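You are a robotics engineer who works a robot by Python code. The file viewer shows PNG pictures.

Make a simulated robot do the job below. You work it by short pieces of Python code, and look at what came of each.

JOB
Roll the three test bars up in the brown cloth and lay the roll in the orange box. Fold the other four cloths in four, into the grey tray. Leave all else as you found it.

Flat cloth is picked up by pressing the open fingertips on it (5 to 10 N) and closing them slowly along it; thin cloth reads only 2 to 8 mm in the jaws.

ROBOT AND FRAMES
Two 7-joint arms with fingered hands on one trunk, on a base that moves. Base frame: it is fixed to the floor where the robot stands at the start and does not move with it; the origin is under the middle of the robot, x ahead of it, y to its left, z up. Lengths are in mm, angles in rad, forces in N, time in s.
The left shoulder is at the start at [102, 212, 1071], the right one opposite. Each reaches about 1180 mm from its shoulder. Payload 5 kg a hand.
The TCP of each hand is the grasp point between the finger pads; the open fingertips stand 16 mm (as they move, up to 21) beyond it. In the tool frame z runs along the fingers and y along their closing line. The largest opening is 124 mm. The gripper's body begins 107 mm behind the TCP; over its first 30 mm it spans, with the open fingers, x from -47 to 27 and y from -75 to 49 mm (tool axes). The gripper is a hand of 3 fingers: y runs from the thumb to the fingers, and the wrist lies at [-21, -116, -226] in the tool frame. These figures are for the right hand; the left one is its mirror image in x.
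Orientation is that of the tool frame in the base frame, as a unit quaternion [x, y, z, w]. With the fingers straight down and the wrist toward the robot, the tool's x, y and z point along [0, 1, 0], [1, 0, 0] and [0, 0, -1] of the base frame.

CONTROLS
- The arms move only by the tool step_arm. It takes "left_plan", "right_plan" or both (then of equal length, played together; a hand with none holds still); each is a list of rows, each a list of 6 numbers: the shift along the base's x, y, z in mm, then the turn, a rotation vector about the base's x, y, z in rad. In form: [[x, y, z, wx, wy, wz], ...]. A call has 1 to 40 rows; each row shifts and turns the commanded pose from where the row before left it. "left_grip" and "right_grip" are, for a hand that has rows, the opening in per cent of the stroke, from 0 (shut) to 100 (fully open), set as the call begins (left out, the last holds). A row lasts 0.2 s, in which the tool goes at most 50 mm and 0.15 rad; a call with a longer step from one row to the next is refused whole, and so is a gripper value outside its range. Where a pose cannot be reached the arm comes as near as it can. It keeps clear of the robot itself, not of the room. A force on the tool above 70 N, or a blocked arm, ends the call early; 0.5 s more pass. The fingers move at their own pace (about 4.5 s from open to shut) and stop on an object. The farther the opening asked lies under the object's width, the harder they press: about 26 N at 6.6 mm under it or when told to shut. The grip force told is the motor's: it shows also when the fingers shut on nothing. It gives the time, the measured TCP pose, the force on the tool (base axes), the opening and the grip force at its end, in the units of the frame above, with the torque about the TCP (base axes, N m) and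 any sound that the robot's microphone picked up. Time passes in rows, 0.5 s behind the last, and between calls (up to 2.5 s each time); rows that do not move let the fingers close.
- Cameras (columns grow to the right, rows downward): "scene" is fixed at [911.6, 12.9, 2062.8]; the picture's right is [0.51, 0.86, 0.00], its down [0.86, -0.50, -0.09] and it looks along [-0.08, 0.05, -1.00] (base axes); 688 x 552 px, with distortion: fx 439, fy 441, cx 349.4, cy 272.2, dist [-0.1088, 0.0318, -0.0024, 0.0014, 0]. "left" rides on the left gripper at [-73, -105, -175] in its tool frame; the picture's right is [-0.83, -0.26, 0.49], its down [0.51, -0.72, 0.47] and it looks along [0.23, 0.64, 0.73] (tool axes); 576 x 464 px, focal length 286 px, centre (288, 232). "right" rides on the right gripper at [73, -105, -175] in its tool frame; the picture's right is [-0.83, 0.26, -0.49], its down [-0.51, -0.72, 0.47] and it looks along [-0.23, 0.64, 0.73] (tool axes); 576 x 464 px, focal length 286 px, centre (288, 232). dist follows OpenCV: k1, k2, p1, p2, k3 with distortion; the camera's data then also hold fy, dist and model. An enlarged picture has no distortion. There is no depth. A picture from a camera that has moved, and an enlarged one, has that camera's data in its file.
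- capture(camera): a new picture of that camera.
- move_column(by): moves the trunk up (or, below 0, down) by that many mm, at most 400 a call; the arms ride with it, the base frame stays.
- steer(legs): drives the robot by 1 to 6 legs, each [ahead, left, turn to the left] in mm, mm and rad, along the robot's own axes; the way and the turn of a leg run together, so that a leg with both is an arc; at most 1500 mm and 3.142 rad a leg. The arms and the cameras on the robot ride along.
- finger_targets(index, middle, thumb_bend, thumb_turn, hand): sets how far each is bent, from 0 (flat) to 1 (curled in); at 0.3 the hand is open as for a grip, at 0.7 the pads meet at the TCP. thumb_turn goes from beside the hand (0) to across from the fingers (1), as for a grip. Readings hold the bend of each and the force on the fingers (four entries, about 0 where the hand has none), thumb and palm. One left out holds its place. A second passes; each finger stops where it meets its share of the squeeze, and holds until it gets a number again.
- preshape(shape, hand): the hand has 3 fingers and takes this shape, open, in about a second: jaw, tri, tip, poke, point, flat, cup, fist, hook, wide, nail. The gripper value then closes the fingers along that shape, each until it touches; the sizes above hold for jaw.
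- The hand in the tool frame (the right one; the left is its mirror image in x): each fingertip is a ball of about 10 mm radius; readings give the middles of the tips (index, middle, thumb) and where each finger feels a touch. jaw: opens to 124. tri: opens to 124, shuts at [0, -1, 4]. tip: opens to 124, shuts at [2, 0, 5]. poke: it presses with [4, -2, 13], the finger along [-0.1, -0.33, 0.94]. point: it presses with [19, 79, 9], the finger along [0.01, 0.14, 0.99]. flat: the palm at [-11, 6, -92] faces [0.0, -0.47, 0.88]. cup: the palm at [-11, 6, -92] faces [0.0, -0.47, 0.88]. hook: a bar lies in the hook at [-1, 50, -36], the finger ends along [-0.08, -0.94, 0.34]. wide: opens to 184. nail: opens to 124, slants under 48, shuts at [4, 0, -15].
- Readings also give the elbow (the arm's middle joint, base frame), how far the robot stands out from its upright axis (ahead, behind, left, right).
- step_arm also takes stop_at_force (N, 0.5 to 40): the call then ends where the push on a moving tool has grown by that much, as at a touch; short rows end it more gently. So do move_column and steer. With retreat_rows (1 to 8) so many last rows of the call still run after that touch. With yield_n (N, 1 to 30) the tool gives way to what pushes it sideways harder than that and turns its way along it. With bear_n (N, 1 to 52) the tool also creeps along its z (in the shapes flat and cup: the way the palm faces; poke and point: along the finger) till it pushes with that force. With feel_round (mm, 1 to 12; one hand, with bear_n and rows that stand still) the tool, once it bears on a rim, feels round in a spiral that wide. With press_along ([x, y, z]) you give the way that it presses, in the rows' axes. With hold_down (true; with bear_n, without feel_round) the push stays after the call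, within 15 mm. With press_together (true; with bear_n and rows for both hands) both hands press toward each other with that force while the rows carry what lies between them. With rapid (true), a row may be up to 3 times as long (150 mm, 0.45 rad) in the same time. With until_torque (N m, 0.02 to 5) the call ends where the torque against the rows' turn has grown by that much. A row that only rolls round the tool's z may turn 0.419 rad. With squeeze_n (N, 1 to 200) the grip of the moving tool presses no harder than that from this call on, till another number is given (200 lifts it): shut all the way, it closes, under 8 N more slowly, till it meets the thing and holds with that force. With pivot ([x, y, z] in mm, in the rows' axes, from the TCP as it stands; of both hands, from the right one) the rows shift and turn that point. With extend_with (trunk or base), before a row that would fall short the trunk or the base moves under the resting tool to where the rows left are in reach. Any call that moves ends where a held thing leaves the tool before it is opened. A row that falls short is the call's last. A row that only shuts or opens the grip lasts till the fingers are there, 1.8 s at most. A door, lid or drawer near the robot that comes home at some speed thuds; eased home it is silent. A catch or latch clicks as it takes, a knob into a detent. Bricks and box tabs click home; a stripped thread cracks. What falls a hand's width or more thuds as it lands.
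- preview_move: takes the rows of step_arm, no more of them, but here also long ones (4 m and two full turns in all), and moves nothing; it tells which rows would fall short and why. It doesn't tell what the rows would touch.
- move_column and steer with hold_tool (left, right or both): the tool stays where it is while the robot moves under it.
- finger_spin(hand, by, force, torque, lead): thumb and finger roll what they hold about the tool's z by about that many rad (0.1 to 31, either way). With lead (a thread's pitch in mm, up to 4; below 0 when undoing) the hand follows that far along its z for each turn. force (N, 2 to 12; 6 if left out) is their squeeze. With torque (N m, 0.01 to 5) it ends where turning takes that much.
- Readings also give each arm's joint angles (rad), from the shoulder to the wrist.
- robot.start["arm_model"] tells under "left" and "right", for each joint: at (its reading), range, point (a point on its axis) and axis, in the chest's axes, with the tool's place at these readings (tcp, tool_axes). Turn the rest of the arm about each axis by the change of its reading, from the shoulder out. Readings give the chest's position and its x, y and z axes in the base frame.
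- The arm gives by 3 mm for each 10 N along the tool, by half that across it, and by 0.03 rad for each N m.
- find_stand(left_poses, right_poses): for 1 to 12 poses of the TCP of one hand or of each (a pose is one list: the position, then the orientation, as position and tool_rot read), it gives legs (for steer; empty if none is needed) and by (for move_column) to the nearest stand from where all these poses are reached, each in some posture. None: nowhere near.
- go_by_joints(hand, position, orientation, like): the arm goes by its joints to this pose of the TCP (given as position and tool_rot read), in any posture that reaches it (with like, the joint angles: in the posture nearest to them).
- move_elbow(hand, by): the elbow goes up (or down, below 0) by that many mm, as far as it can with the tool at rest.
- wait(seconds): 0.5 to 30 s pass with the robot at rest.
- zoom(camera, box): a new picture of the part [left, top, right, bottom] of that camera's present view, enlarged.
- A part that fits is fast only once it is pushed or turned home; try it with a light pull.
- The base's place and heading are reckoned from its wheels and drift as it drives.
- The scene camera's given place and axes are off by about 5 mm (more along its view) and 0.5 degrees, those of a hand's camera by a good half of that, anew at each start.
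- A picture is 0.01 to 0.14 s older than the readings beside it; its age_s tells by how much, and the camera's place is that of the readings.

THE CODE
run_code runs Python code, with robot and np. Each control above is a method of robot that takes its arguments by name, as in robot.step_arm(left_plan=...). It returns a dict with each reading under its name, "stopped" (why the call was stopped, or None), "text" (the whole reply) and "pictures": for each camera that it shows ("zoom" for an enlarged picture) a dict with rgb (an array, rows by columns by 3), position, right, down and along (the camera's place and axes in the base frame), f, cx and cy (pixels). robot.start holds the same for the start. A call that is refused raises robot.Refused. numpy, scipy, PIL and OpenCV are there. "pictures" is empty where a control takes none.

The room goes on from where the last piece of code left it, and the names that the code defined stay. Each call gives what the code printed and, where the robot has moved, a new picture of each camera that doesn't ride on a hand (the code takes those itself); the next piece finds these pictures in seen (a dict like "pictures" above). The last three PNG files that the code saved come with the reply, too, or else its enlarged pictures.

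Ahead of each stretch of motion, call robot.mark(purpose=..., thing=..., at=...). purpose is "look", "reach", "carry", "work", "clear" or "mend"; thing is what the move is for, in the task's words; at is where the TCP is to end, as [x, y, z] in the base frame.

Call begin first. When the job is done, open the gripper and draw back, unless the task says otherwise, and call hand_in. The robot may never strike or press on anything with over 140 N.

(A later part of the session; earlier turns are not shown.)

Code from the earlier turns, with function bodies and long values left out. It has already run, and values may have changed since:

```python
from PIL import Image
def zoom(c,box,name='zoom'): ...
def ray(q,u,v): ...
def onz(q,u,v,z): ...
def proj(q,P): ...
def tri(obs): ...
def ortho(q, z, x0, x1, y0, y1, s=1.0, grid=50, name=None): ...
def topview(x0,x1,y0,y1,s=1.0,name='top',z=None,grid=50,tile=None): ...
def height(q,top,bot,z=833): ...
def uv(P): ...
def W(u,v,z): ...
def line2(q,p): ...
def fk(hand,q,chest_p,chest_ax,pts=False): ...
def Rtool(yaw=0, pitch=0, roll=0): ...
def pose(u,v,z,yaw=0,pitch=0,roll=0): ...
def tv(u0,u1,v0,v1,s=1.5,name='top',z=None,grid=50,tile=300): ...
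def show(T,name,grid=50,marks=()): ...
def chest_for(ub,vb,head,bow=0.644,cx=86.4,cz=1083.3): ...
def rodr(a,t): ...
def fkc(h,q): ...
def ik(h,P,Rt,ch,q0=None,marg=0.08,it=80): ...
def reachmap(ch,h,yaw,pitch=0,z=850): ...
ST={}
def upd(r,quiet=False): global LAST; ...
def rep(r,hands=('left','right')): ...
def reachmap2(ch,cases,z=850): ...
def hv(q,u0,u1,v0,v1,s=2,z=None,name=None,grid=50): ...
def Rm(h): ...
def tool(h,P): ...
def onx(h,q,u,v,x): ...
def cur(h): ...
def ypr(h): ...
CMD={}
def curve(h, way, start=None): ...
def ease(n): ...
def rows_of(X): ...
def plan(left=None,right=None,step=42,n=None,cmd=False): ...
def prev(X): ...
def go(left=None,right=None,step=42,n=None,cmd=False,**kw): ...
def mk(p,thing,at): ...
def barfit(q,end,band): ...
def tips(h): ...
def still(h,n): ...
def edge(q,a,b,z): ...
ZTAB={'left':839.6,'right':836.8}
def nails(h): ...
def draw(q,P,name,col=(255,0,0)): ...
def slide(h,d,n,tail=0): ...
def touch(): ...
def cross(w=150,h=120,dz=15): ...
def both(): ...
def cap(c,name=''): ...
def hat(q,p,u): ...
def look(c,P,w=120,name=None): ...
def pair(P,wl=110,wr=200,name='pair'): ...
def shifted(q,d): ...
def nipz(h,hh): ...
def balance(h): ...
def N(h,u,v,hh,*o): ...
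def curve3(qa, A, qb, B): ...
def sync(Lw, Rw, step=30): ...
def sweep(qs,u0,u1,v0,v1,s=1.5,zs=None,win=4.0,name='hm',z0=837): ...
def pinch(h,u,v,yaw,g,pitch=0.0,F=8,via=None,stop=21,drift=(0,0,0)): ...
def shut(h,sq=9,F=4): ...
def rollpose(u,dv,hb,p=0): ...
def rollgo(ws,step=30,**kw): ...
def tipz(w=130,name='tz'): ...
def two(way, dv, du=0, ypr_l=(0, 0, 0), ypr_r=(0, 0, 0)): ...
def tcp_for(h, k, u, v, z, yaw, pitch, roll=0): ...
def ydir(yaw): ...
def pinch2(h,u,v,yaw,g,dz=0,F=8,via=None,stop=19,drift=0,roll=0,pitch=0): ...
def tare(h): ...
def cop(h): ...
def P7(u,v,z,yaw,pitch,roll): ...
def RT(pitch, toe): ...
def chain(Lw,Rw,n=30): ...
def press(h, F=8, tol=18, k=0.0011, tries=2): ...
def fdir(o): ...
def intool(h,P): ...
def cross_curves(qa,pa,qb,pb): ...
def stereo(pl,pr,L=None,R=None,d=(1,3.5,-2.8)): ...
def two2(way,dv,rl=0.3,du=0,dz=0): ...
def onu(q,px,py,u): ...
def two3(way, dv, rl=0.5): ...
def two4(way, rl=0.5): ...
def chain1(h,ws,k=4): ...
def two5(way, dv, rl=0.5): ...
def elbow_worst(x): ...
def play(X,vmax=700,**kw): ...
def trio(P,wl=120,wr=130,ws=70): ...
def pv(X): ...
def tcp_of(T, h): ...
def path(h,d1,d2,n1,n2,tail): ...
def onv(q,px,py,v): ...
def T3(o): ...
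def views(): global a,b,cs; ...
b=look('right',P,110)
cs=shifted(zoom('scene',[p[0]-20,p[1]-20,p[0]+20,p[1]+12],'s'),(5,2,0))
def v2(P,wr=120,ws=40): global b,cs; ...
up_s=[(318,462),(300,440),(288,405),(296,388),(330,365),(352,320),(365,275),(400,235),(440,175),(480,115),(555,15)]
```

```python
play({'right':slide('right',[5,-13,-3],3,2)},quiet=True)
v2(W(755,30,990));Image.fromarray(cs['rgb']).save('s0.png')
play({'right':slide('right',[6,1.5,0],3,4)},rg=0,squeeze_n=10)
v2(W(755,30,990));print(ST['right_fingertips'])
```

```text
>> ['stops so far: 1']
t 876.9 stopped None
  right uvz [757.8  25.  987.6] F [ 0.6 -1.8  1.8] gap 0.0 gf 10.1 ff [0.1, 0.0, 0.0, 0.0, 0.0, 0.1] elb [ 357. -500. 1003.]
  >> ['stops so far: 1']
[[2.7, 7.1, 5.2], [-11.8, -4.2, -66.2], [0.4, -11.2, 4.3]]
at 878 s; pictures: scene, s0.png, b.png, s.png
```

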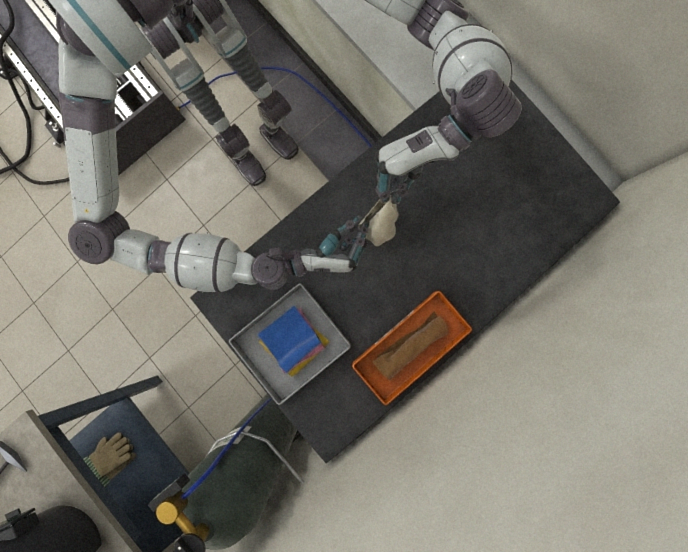

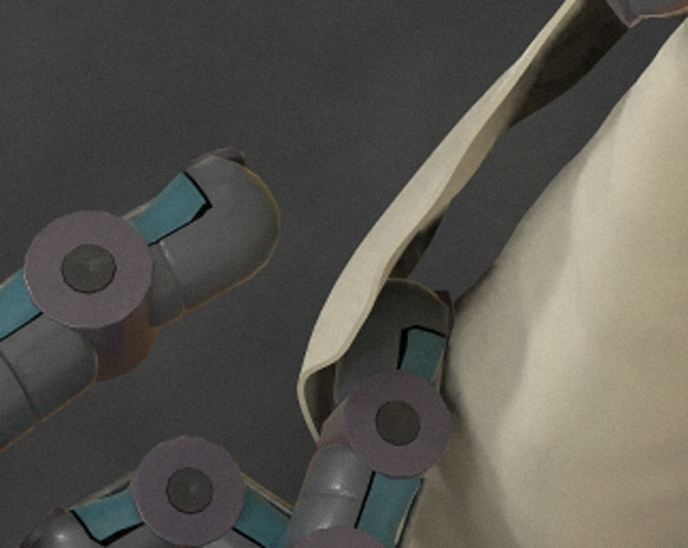

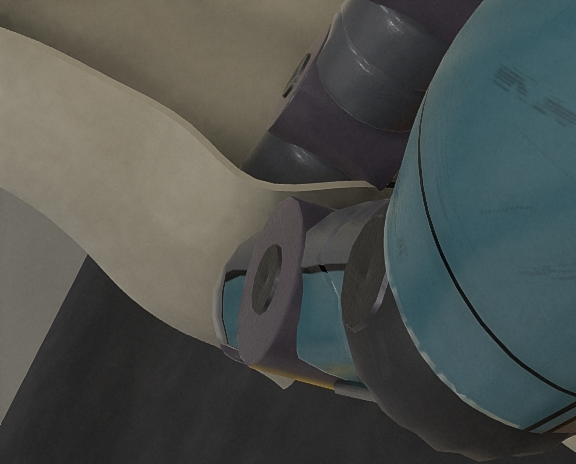

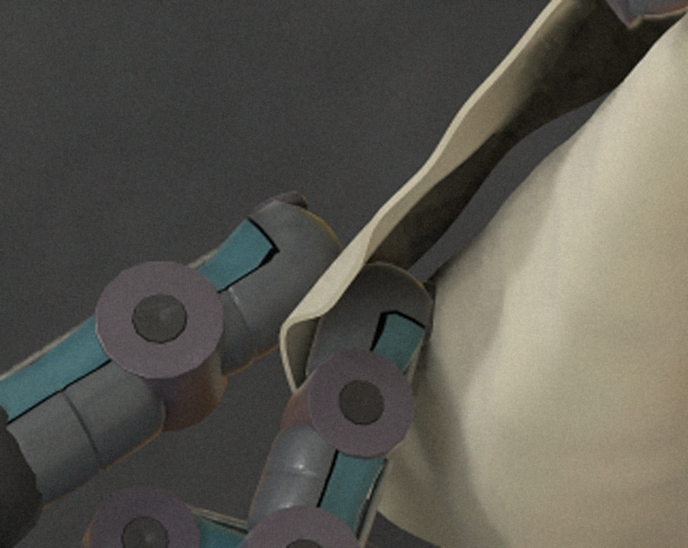

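```python
mk('work','beige cloth',(750,104,1130))
X=sync([(778,80,1198,-1.6,0.3,0.3),(768,98,1174,-0.9,0.3,0),(757,104,1145,-0.3,0.3,-0.2),(750,104,1130,0,0.3,-0.3)],
       [(760,-10,1022,0.2,0.05,1.35),(757,-65,1072,0.12,0.15,0.95),(752,-96,1112,0.04,0.26,0.5),(750,-104,1127,0,0.3,0.3)],step=36)
print(len(X['left']),np.linalg.norm(X['left'][:,:3]-X['right'][:,:3],axis=1).round(),elbow_worst(X['left']).max().round())
play(X,hold=3)
print(ST['left_joint angles'])
Lf,Rf=both()
```

```text
23 [224. 221. 215. 209. 204. 199. 196. 193. 192. 191. 191. 192. 192. 193. 195. 196. 198. 201. 203. 204. 206. 207. 208.] 619.0
t 883.0 stopped None
  left uvz [ 749.8  103.9 1129.9] F [ 0.4 -0.3  0. ] gap 0.0 gf 10.2 ff [0.1, 0.1, 0.0, 0.1, 0.0, 0.0] elb [ 436.  524. 1038.]
  right uvz [ 750.2 -103.4 1126.3] F [ 0.7 -1.2  0.5] gap 0.0 gf 10.0 ff [0.0, 0.0, 0.0, 0.0, 0.1, 0.0] elb [ 373. -583. 1289.]
  >> ['stops so far: 1']
[1.319, 0.668, -0.672, 2.25, 0.595, -1.52, 1.086]
at 883 s; pictures: scene, both.png
```

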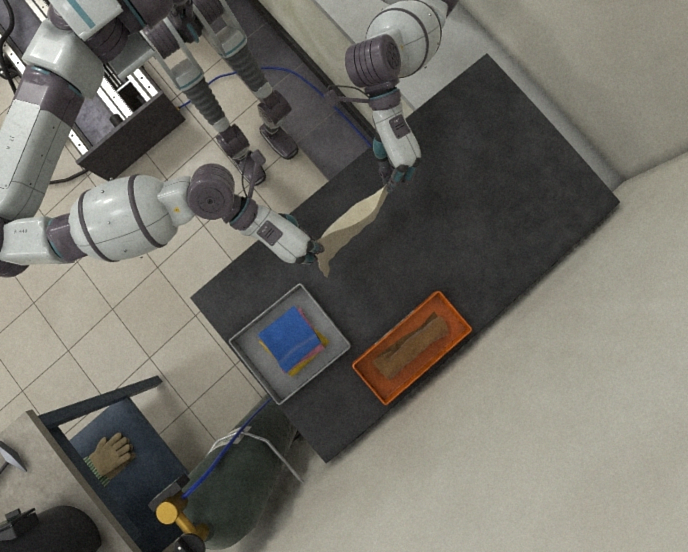

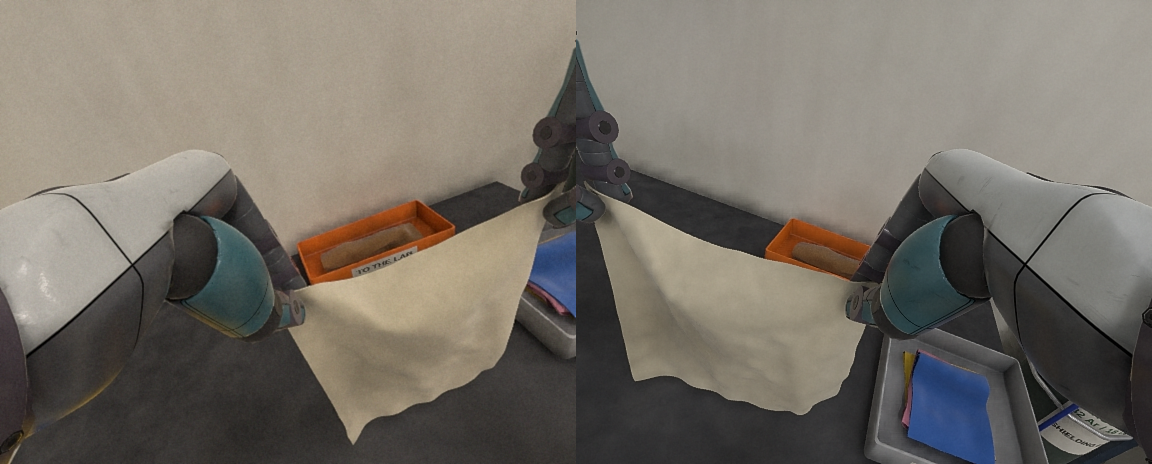

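```python
Lf,Rf=both()
a=zoom('left',[270,170,576,450],None);b=zoom('right',[0,170,306,450],None)
Image.fromarray(np.hstack([a['rgb'],b['rgb']])).save('pair.png')
cs=shifted(zoom('scene',[300,170,410,290],'s'),(5,2,0))
```

```text
at 888 s; pictures: both.png, pair.png, s.png
```

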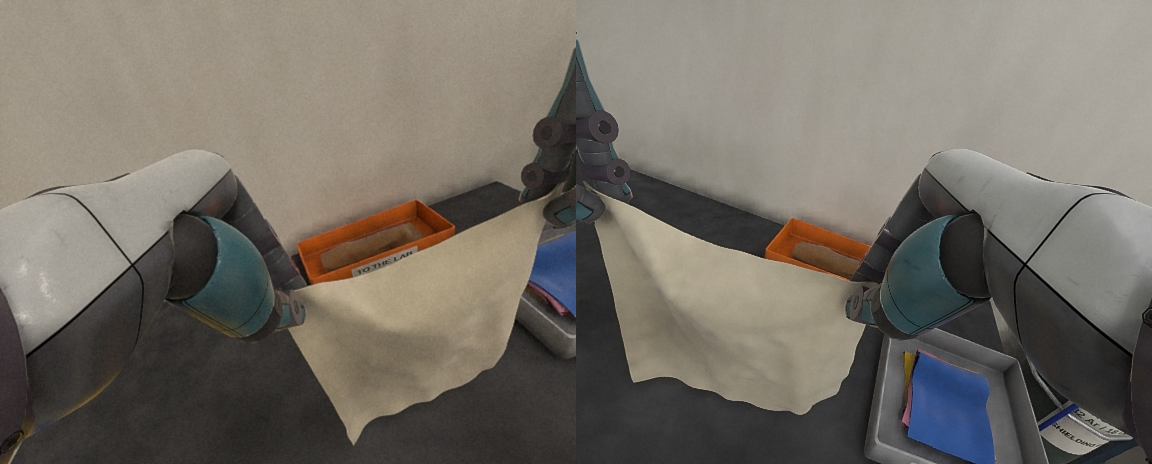

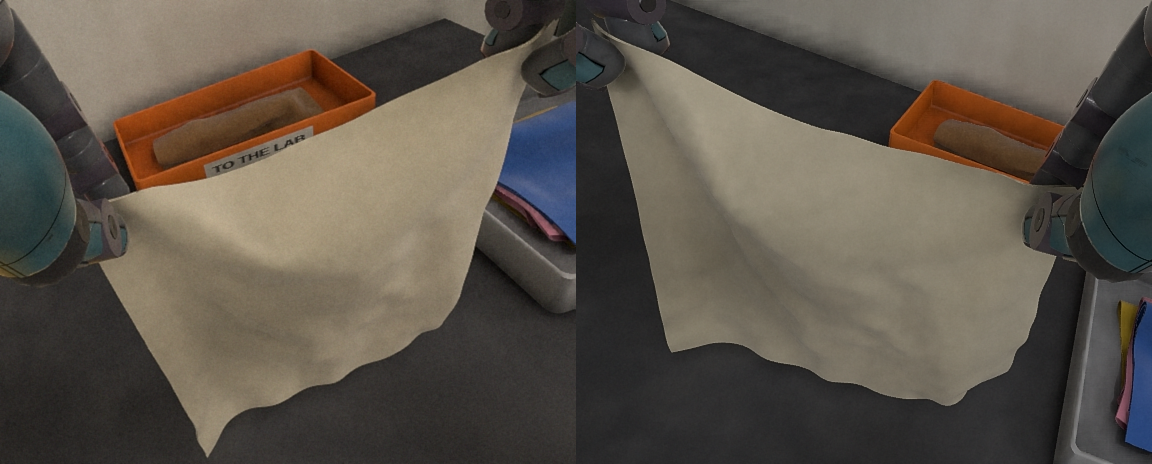

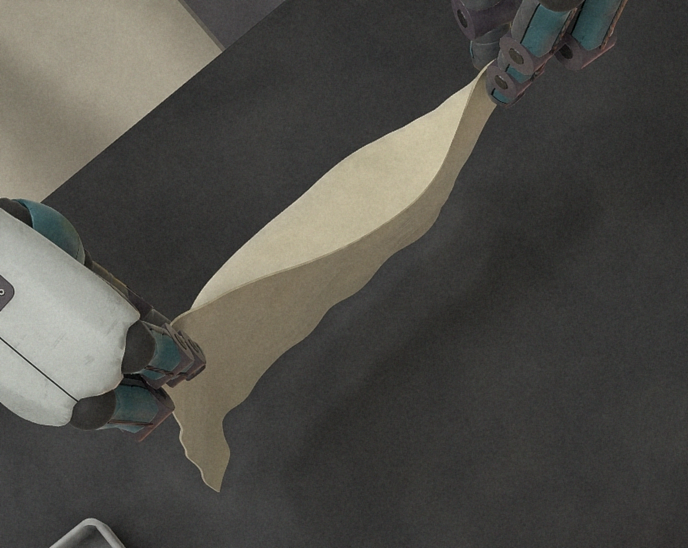

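```python
print('LB',stereo((208,457),(96,352),a,b))
for p in [(437,366),(450,340),(398,382),(375,404)]: print(p,T3([(b,*p),(cs,219,491)]))
hem_s=[(487,68),(460,110),(445,160),(425,195),(380,228),(320,258),(260,280),(210,302),(175,322)]
pts=[uv(p) for p,e in cross_curves(b,[(60,45),(120,73),(180,103),(250,129),(320,149),(390,167),(450,184)],cs,hem_s)]
pts=[cur('left')[0]]+pts+[cur('right')[0]];print(np.round(pts),np.linalg.norm(np.diff(pts,axis=0),axis=1).sum())
c=look('left',W(750,-104,1125),70,None);d=look('right',W(750,104,1130),70,None);Image.fromarray(np.hstack([c['rgb'],d['rgb']])).save('pair.png')
```

```text
LB (array([734.9, 104.2, 876.2]), [0.5, 0.5])
(437, 366) (array([ 795.1, -127.2,  903.3]), [1.9, 1.9])
(450, 340) (array([ 798.3, -127.7,  937.3]), [1.8, 1.8])
(398, 382) (array([ 792.6, -115.4,  861.5]), [9.4, 9.4])
(375, 404) (array([ 788.7, -109.6,  820.7]), [14.6, 14.6])
[[ 750.  104. 1130.]
 [ 746.   94. 1130.]
 [ 753.   73. 1120.]
 [ 764.   53. 1104.]
 [ 767.   17. 1102.]
 [ 760.  -22. 1113.]
 [ 750.  -59. 1127.]
 [ 744.  -87. 1135.]
 [ 750. -103. 1126.]] 229.5945529917759
at 891 s; pictures: pair.png
```

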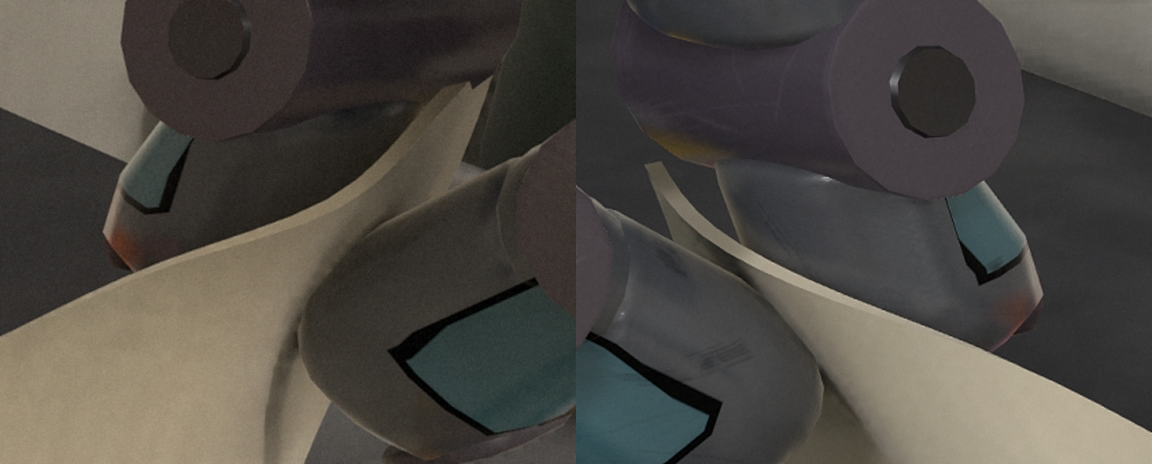

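```python
mk('work','beige cloth, first fold',(736,110,1115))
L,R=two2([(734,0,272,.2)],220,du=0,dz=8,rl=0.25)
play(sync(L,R,step=10),hold=4)
Lf,Rf=both()
cs=shifted(zoom('scene',[295,165,405,285],'s'),(5,2,0))
```

```text
t 893.2 stopped None
  left uvz [ 734.3  110.4 1116.3] F [ 0.6 -0.4  0.2] gap 0.0 gf 10.1 ff [0.0, 0.0, 0.0, 0.0, 0.0, 0.1] elb [ 445.  522. 1047.]
  right uvz [ 734.1 -110.  1105. ] F [ 0.5 -1.2  0.1] gap 0.0 gf 10.4 ff [0.1, 0.1, 0.0, 0.0, 0.0, 0.0] elb [ 376. -581. 1291.]
  >> ['stops so far: 1']
at 894 s; pictures: scene, both.png, s.png
```

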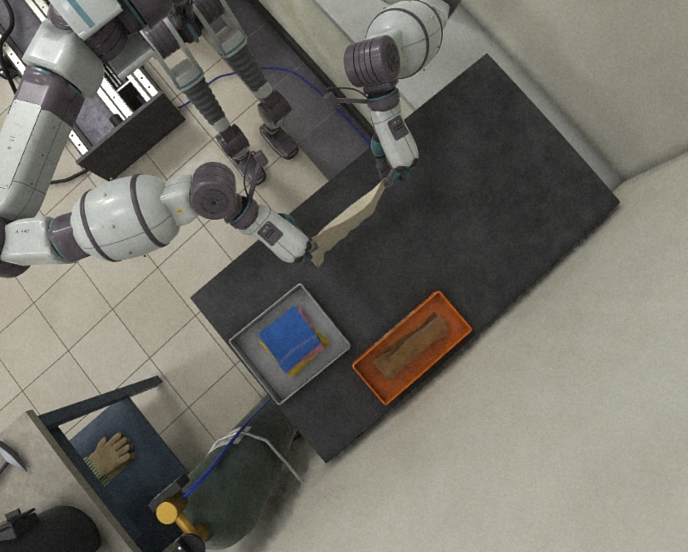

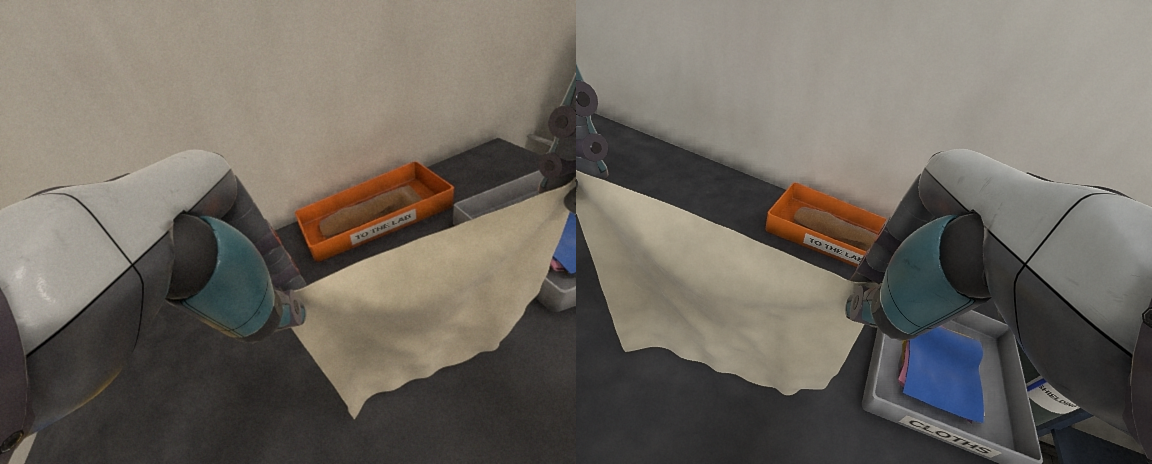

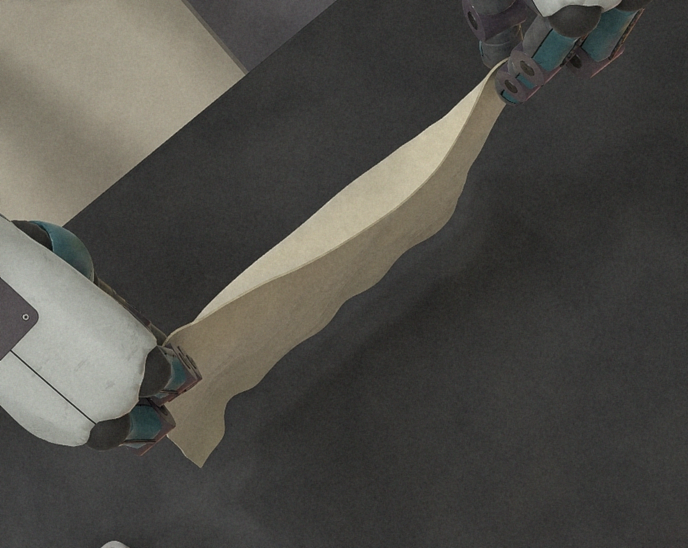

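```python
mk('work','beige cloth, first fold',(890,110,968))
L,R=two2([(752,0,251,.18),(780,0,232,.15),(829,0,186,.1),(869,0,147,.05),(891,0,126,.05)],220,du=0,dz=7,rl=0.27)
play(sync(L,R,step=24))
Lf,Rf=both()
T=tv(660,940,-190,190,s=2,name='top')
```

```text
t 897.2 stopped None
  left uvz [890.4 109.9 968.6] F [ 0.  -0.3 -0.1] gap 0.0 gf 10.0 ff [0.1, 0.0, 0.1, 0.1, 0.0, 0.0] elb [ 460.  469. 1011.]
  right uvz [ 891.  -110.7  959.1] F [ 0.8 -1.1  0. ] gap 0.0 gf 10.4 ff [0.1, 0.1, 0.0, 0.0, 0.0, 0.0] elb [ 463. -509. 1243.]
  >> ['stops so far: 1']
at 898 s; pictures: scene, both.png, top.png
```

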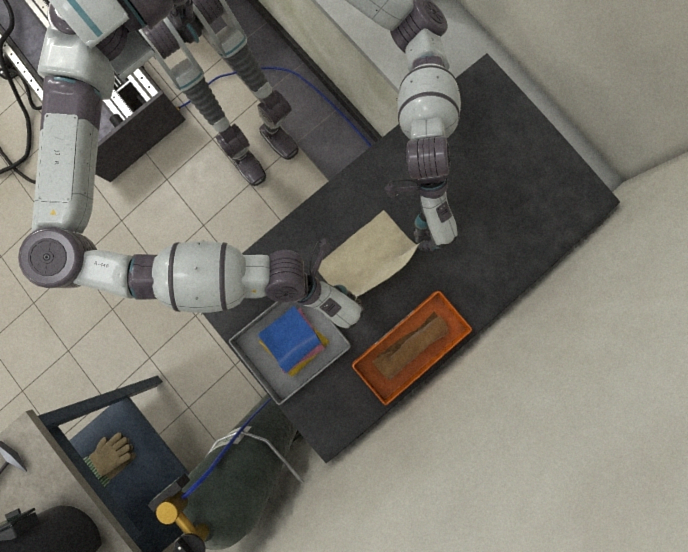

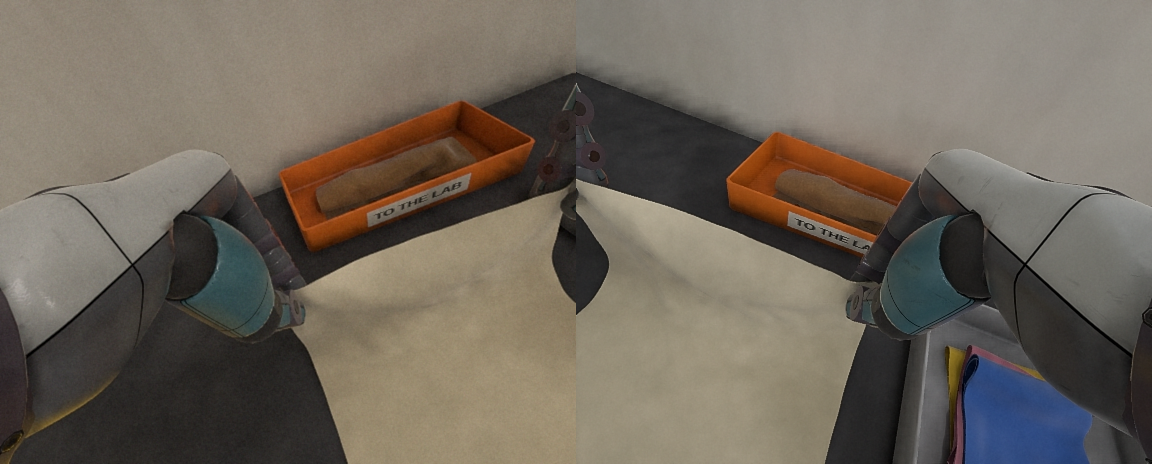

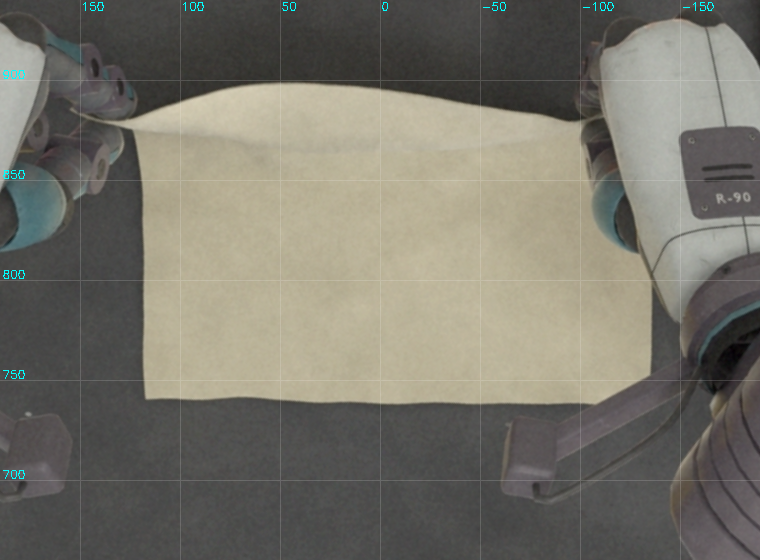

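```python
mk('work','beige cloth, first fold',(778,110,870))
L,R=two2([(866,-1,123,.1),(827,-1,104,.22),(798,-2,69,.36),(787,-2,45,.46),(779,-2,31,.52)],224,du=-3,dz=3)
play(sync(L,R,step=22))
Lf,Rf=both()
T=tv(660,940,-190,190,s=2,name='top')
```

```text
t 901.2 stopped None
  left uvz [778.1 108.9 872.4] F [ 0.5 -0.3 -0.1] gap 0.0 gf 9.5 ff [0.0, 0.0, 0.0, 0.0, 0.1, 0.0] elb [289. 523. 911.]
  right uvz [ 780.3 -113.5  866.7] F [ 0.9 -1.4  0.3] gap 0.0 gf 10.1 ff [0.0, 0.0, 0.0, 0.1, 0.0, 0.0] elb [ 364. -565. 1125.]
  >> ['stops so far: 1']
at 903 s; pictures: scene, both.png, top.png
```

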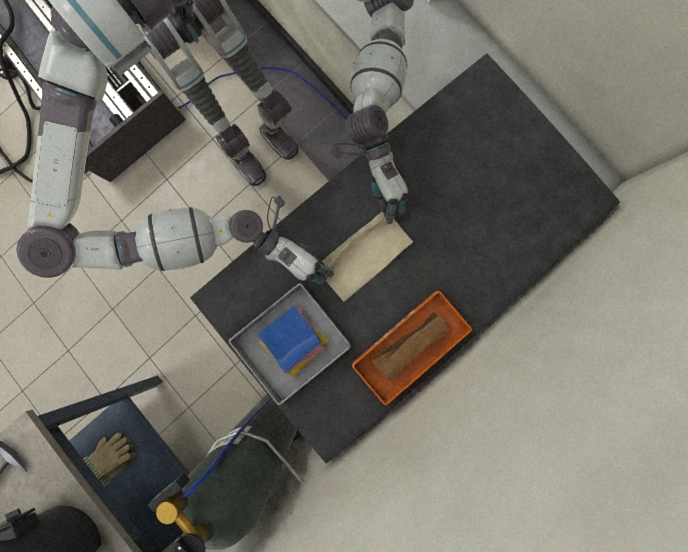

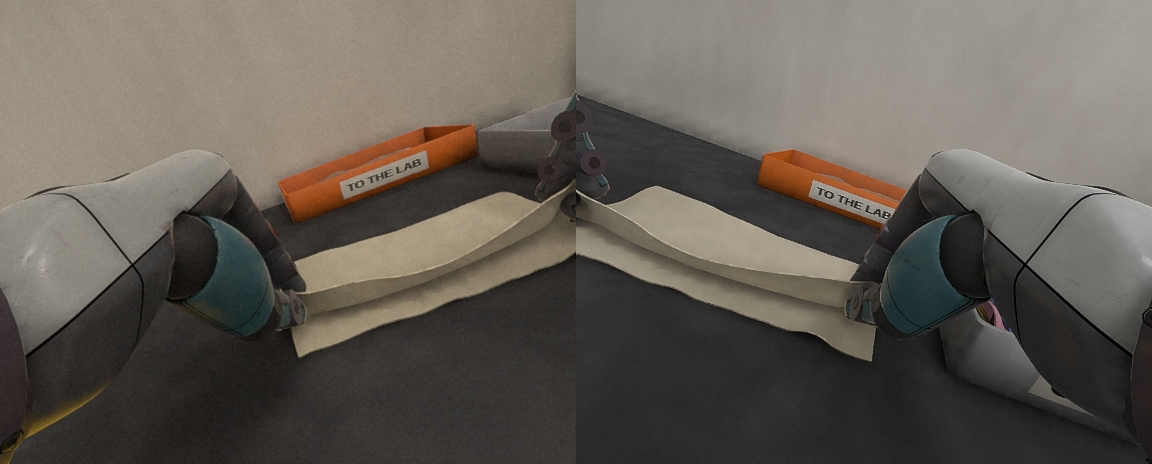

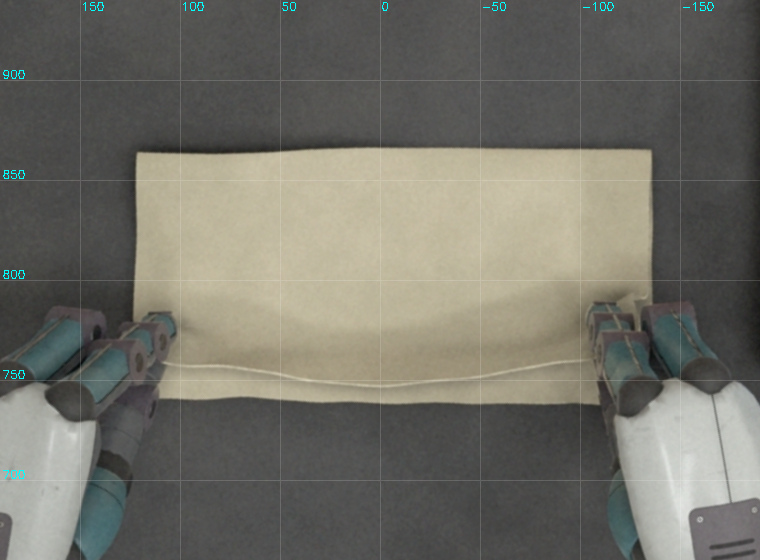

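```python
mk('clear','beige cloth',(726,140,890))
play({'left':still('left',4),'right':still('right',4)},lg=20,rg=20,quiet=True)
L=[(751,117,ZTAB['left']+32,0,.5,-.3),(727,138,ZTAB['left']+50,0,.5,-.3)]
R=[(752,-122,ZTAB['right']+31,0,.5,.3),(728,-143,ZTAB['right']+50,0,.5,.3)]
play(sync(L,R,step=18))
Lf,Rf=both()
T=tv(660,940,-190,190,s=2,name='top')
```

```text
>> ['stops so far: 1']
t 906.1 stopped None
  left uvz [727.3 138.7 889.3] F [ 0.6 -0.1 -0.2] gap 20.5 gf 0.1 ff [0.0, 0.0, 0.0, 0.0, 0.0, 0.1] elb [254. 566. 933.]
  right uvz [ 728.1 -143.   886.6] F [ 0.9 -1.2  0.3] gap 19.2 gf 0.1 ff [0.0, 0.0, 0.1, 0.1, 0.0, 0.0] elb [ 319. -597. 1148.]
  >> ['stops so far: 1']
at 906 s; pictures: scene, both.png, top.png
```

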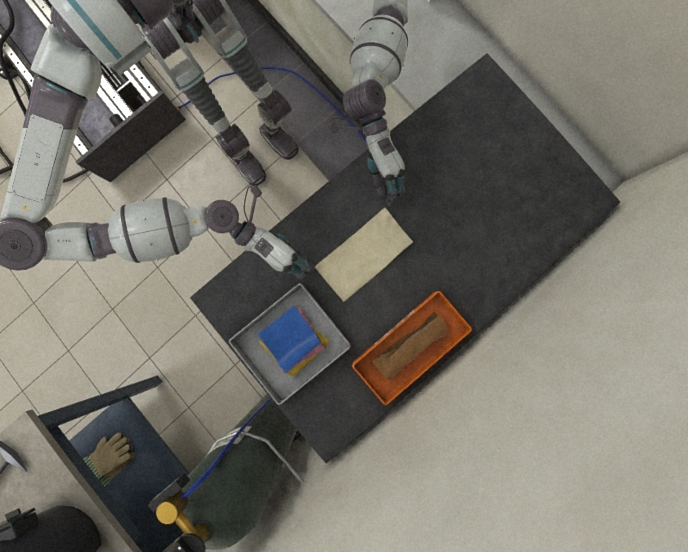

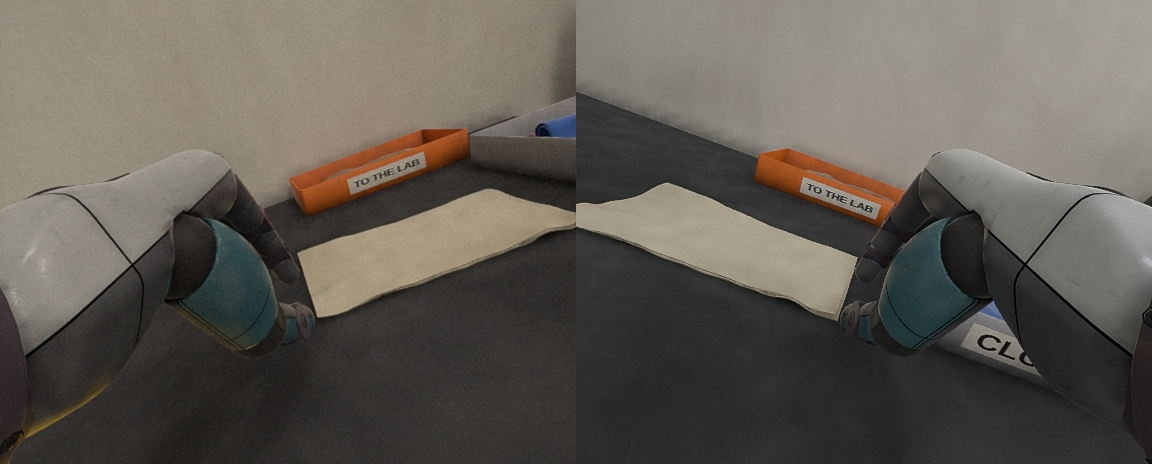

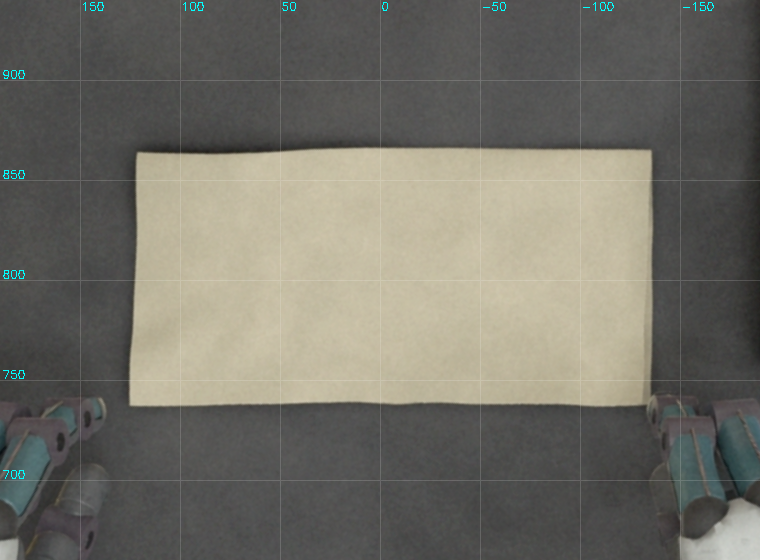

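```python
mk('reach','beige cloth strip',(807,-4,856))
X=plan(left=[(692,175,925,0,0.55,-0.35),(665,190,945,0,0.6,-0.4)],
       right=[(752,-113,905,0.5,0.35,0.2),(797,-29,895,1.3,0.08,0.04),(807,-4,876,1.57,-0.01,0),(807,-4,ZTAB['right']+19,1.57,-0.01,0)],step=42)
play(X,rg=100)
print(ST['right_ft_force'])
tare('right');y=press('right',F=4,tol=35,k=0.0002);print(y,ST['right_finger forces'],ST['right_finger_gap'],ST['right_fingertips'])
```

```text
t 909.9 stopped None
  left uvz [664.9 189.5 945.4] F [ 0.3 -0.6 -0.1] gap 20.5 gf 0.1 ff [0.1, 0.0, 0.0, 0.1, 0.0, 0.0] elb [179. 637. 992.]
  right uvz [807.5  -4.3 855.6] F [ 0.2 -1.   0.4] gap 101.0 gf 0.0 ff [0.0, 0.0, 0.1, 0.0, 0.1, 0.1] elb [ 559. -344. 1350.]
  >> ['stops so far: 1']
[0.4, -0.9, 0.4]
  >> ['stops so far: 1']
   right Ftool [ 0.2  0.  -1. ] centre x,y None z 853.1
  >> ['stops so far: 1']
   right Ftool [-0.5  0.3 -2.5] centre x,y (np.float64(-10.3), np.float64(3.9)) z 852.7
3.860660487172209 [0.1, 0.0, 0.1, 0.1, 0.0, 0.1] 99.6 [[-0.1, 59.4, 4.6], [-11.9, -4.8, -55.9], [0.0, -60.5, 4.0]]
at 912 s; pictures: scene
```

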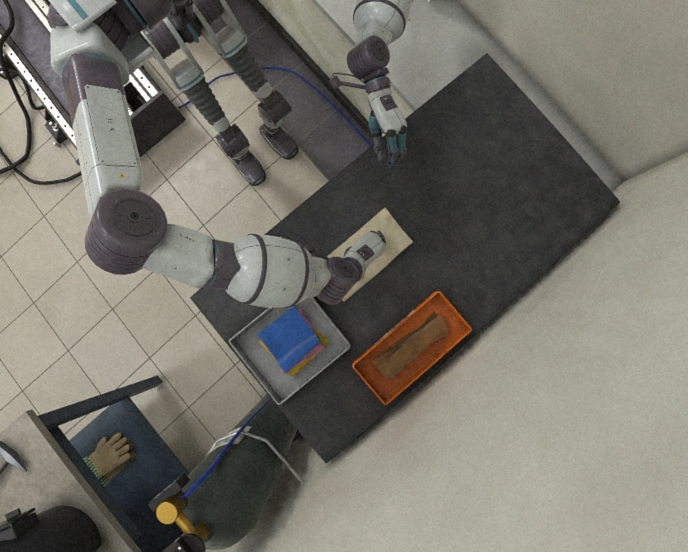

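```python
mk('work','beige cloth strip',(682,28,853))
z=CMD['right'][2];p=CMD['right'][4]
X=plan(right=[(798,0,z,1.3,p,0),(768,10,z,0.7,p-0.003,0),(730,20,z,0.12,p-0.006,0),(682,28,z,-0.03,p-0.008,0)],step=30,cmd=True)
play(X,bear_n=4.5,press_along=[0,0,-1])
cop('right');print(ST['right_fingertips'])
Lf,Rf=both()
T=tv(520,860,-140,200,s=2,name='top')
```

```text
PREVIEW right hand would fall short: row 14, 15, 16, 17, 18, 19 (row 14: joint 5, 7 at its end (1 is at the shoulder); short by 5.0 mm and 0.087 rad; another posture of the arm reaches the last pose; with extend_with the robot looks for a place from which the rows are in reach)
right fingertips at the last pose, as now bent (base frame): [[725.0, 153.0, 845.0], [666.0, 133.0, 907.0], [607.0, 136.0, 849.0]]
Traceback (most recent call last):
  File "code308", line 4, in <module>
    play(X,bear_n=4.5,press_along=[0,0,-1])
    ~~~~^^^^^^^^^^^^^^^^^^^^^^^^^^^^^^^^^^^
  File "code219", line 13, in play
    return _play1(X,**kw)
  File "code194", line 3, in play
    r=_play0(X,**kw)
  File "code52", line 7, in play
    if not t.startswith('every row is in reach'): print('PREVIEW',t);raise RuntimeError('preview')
                                                                     ^^^^^^^^^^^^^^^^^^^^^^^^^^^^^
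RuntimeError: preview
at 912 s; pictures: scene
```

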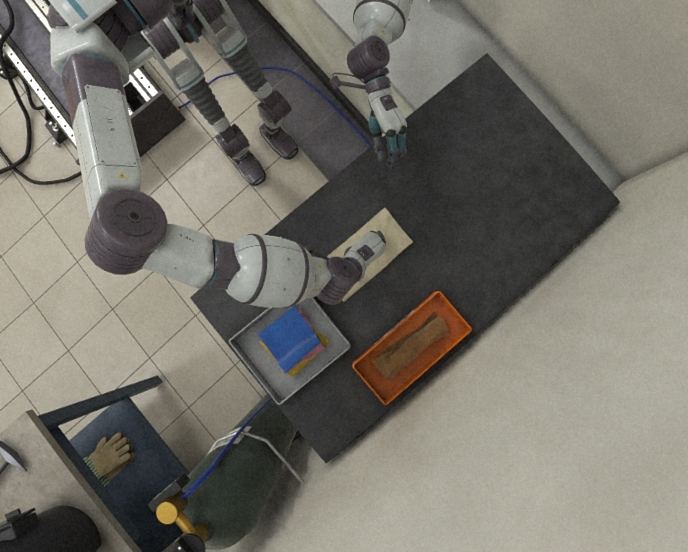

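```python
print(ST['right_joint angles'])
r=upd(robot.move_elbow(hand='right',by=-230));print(ST['right_joint angles']);cop('right')
CMD['right'][:3]=cur('right')[0]-[0,0,1.0]
z=CMD['right'][2];p=CMD['right'][4]
X=plan(right=[(798,0,z,1.3,p,0),(768,10,z,0.7,p-0.003,0),(730,20,z,0.12,p-0.006,0),(682,28,z,-0.03,p-0.008,0)],step=30,cmd=True)
print(pv(X),ypr('right'))
```

```text
[2.257, 0.405, -2.426, 1.447, -0.288, 0.581, 1.688]
t 914.0 stopped None
  left uvz [664.4 189.6 945.5] F [ 0.7 -0.1  0. ] gap 20.5 gf 0.1 ff [0.1, 0.0, 0.0, 0.0, 0.0, 0.0] elb [179. 636. 993.]
  right uvz [807.3  -4.3 852.6] F [ 0.2 -1.3  4.3] gap 101.8 gf 0.0 ff [0.0, 0.0, 0.0, 0.0, 0.0, 0.0] elb [ 505. -417. 1115.]
[1.621, 0.597, -1.365, 1.442, -1.395, 1.07, 2.251]
   right Ftool [ 0.1 -0.3 -3.9] centre x,y (np.float64(-7.7), np.float64(44.3)) z 852.6
right hand would fall short: row 14, 15, 16, 17, 18, 19 (row 14: joint 5, 7 at its end (1 is at the shoulder); short by 5.0 mm and 0.087 rad; another posture of the arm reaches the last pose; with extend_with the robot looks for a place from which the rows are in reach)
right fingertips at the last pose, as now bent (base frame): [[725.0, 154.0, 844.0], [666.0, 133.0, 907.0], [606.0, 137.0, 849.0]] [ 1.57  -0.004  0.004]
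at 914 s; pictures: scene
```

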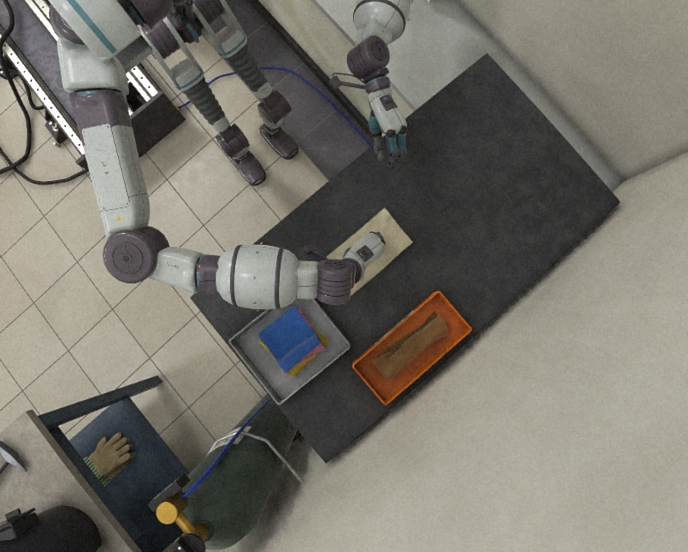

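```python
print(robot.start['arm_model']['right']['range'])
for way in ([(798,0,z,1.2,p,0),(790,10,z,0.5,p,0),(770,20,z,-0.03,p,0),(682,28,z,-0.03,p,0)],
            [(798,10,z,1.3,p,0),(768,40,z,0.7,p,0),(730,60,z,0.12,p,0),(682,70,z,-0.03,p,0)],
            [(798,-10,z,1.3,p,0),(768,-20,z,0.7,p,0),(730,-30,z,0.12,p,0),(682,-40,z,-0.03,p,0)]):
    X=plan(right=way,step=30,cmd=True);print(len(X['right']),pv(X).split('\n')[0][:200])
X=plan(right=[(798,0,z,1.3,p,0),(768,10,z,0.7,p,0),(690,25,z,0.25,p,0),(680,25,880,0.25,0,0),(640,15,900,0.1,0.3,0.18),(565,-12,895,0,0.85,0.42),(515,-21,850,0,1.2,0.5)],step=40,cmd=True)
print(len(X['right']),pv(X).split('\n')[0][:300])
```

```text
[[-1.15192, 2.96706], [-0.40143, 2.56563], [-2.56563, 2.56563], [0.03491, 2.51327], [-2.86234, 2.86234], [-2.00713, 2.00713], [-3.00197, 3.00197]]
24 right hand would fall short: row 14, 15, 16, 17, 18, 19, 21 (row 14: joint 5, 7 at its end (1 is at the shoulder); short by 3.0 mm and 0.105 rad; another posture of the arm reaches the last pose; with
21 right hand would fall short: row 13, 14, 15, 16, 17, 18, 19 (row 13: joint 5, 7 at its end (1 is at the shoulder); short by 5.0 mm and 0.087 rad; another posture of the arm reaches the last pose; with
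21 right hand would fall short: row 14, 15, 16, 17, 18, 19 (row 14: joint 5, 7 at its end (1 is at the shoulder); short by 4.0 mm and 0.07 rad; another posture of the arm reaches the last pose; with exte
26 right hand would fall short: row 10, 11, 12 (row 10: joint 5, 7 at its end (1 is at the shoulder); short by 9.0 mm and 0.07 rad; another posture of the arm reaches the last pose; with extend_with the robot looks for a place from which the rows are in reach)
at 915 s; pictures: scene
```

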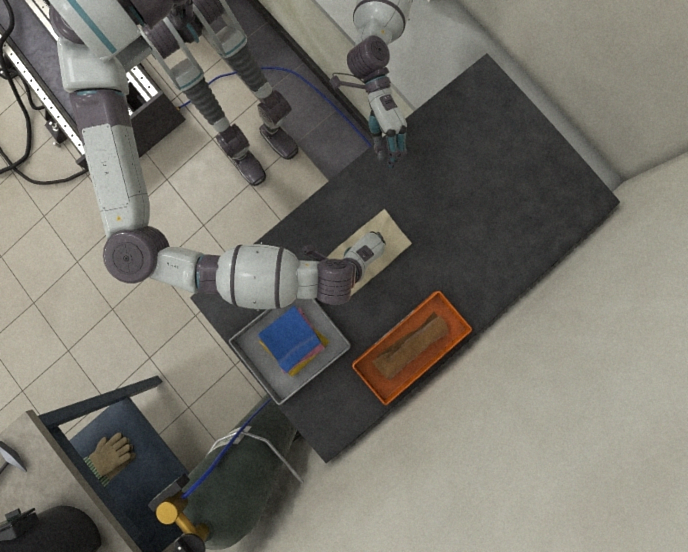

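```python
way=[(798,0,z,1.3,p,0),(768,10,z,0.7,p-0.003,0),(730,20,z,0.12,p-0.006,0),(682,28,z,-0.03,p-0.008,0)]
for n in (28,34,40):
    X=plan(right=way,n=n,cmd=True);print(n,pv(X).split('\n')[0][:200])
for way in ([(770,8,z,1.3,p,0),(720,18,z,0.8,p,0),(690,25,z,0.35,p,0),(682,28,z,-0.03,p,0)],
            [(798,0,z,1.3,p,0),(768,10,z,0.7,p,0),(730,20,z,0.35,p,0),(682,28,z,-0.03,p,0)]):
  for n in (28,40):
    X=plan(right=way,n=n,cmd=True);print(n,pv(X).split('\n')[0][:200])
```

```text
28 right hand would fall short: row 19, 20, 21, 22, 23, 24, 25, 26, 27 (row 19: joint 5, 7 at its end (1 is at the shoulder); short by 4.0 mm and 0.07 rad; another posture of the arm reaches the last pos
34 right hand would fall short: row 23, 26, 27, 28, 29, 30, 31, 32, 33 (row 23: joint 5, 7 at its end (1 is at the shoulder); short by 4.0 mm and 0.07 rad; another posture of the arm reaches the last pos
40 right hand would fall short: row 27, 32, 33, 34, 35, 36, 37, 38, 39 (row 27: joint 5, 7 at its end (1 is at the shoulder); short by 4.0 mm and 0.052 rad; another posture of the arm reaches the last po
28 right hand would fall short: row 18, 19, 20, 21, 22, 23, 24, 25, 26 (row 18: joint 5, 7 at its end (1 is at the shoulder); short by 4.0 mm and 0.052 rad; another posture of the arm reaches the last po
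40 right hand would fall short: row 26 (row 26: joint 5, 7 at its end (1 is at the shoulder); short by 4.0 mm and 0.052 rad; another posture of the arm reaches the last pose; with extend_with the robot l
28 right hand would fall short: row 19, 20, 21, 22, 23, 24, 25, 26, 27 (row 19: joint 5, 7 at its end (1 is at the shoulder); short by 8.0 mm and 0.07 rad; another posture of the arm reaches the last pos
40 right hand would fall short: row 27, 28, 29, 30, 31, 32, 33, 34, 35, 36, 37, 38, 39 (row 27: joint 5, 7 at its end (1 is at the shoulder); short by 6.0 mm and 0.052 rad; another posture of the arm rea
at 915 s; pictures: scene
```

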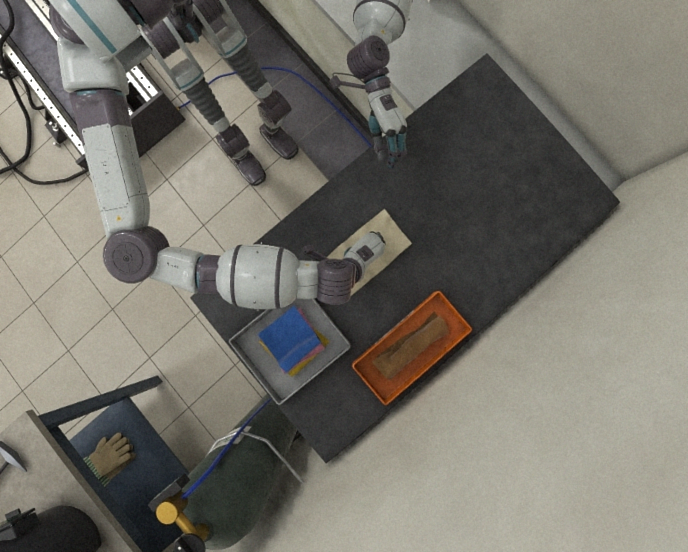

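```python
X=plan(right=[(790,2,z,1.3,p,0),(752,12,z,0.85,p-0.002,0),(718,21,z,0.55,p-0.003,0)],step=30,cmd=True)
play(X,bear_n=4.5,press_along=[0,0,-1])
cop('right');print(ST['right_fingertips'],ST['right_joint angles'])
T=tv(520,900,-160,200,s=1.8,name='top')
```

```text
t 917.0 stopped stopped in row 9 (right hand): the held thing left the tool; the commanded pose is now the measured one
  right uvz [785.1  16.  878.3] F [ 0.6 -0.9  0.2] gap 98.6 gf 0.0 ff [0.0, 0.1, 0.1, 0.0, 0.0, 0.0] elb [ 438. -384.  973.]
  >> ['stops so far: 1', 'stopped in row 9 (right hand): the held thing left the tool; the commanded pose is now the measured one']
Traceback (most recent call last):
  File "code312", line 2, in <module>
    play(X,bear_n=4.5,press_along=[0,0,-1])
    ~~~~^^^^^^^^^^^^^^^^^^^^^^^^^^^^^^^^^^^
  File "code219", line 13, in play
    return _play1(X,**kw)
  File "code194", line 4, in play
    if r['stopped'] and not allow: raise RuntimeError('stopped: '+str(r['stopped']))
                                   ^^^^^^^^^^^^^^^^^^^^^^^^^^^^^^^^^^^^^^^^^^^^^^^^^
RuntimeError: stopped: stopped in row 9 (right hand): the held thing left the tool; the commanded pose is now the measured one
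at 917 s; pictures: scene
```

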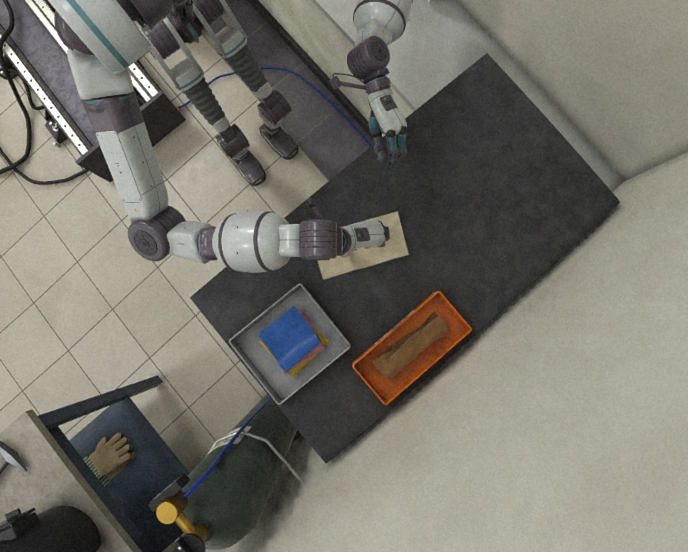

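```python
print(ST['right_joint angles'],ypr('right'),ST['right_fingertips']);print(LAST['text'][-600:])
Lf,Rf=both()
T=tv(620,960,-190,190,s=2,name='top')
```

```text
[1.213, 0.499, -0.798, 1.744, -2.133, 1.297, 2.883] [ 1.086 -0.011 -0.06 ] [[0.6, 58.5, 5.1], [-11.4, -4.0, -57.0], [-0.6, -61.4, 2.7]]
8.5, 5.1], [-11.4, -4.0, -57.0], [-0.6, -61.4, 2.7]]
right_joint angles: [1.213, 0.499, -0.798, 1.744, -2.133, 1.297, 2.883]
right_elbow: [497.8, -302.9, 973.0]
right joints allow a turn about the tool's z of: [0.0, -6.109]
trunk travel left (down, up): [-457.0, 107.0]
robot x, y, heading: [43.3, 43.4, 0.173]
stands out: [780.0, 260.0, 700.0, 510.0]
chest position: [92.5, 50.5, 1272.7]
chest axes: [[0.8927, 0.1558, -0.423], [-0.1717, 0.9851, 0.0003], [0.4167, 0.0723, 0.9062]]
stops so far: 1
stopped in row 9 (right hand): the held thing left the tool; the commanded pose is now the measured one
at 917 s; pictures: both.png, top.png
```

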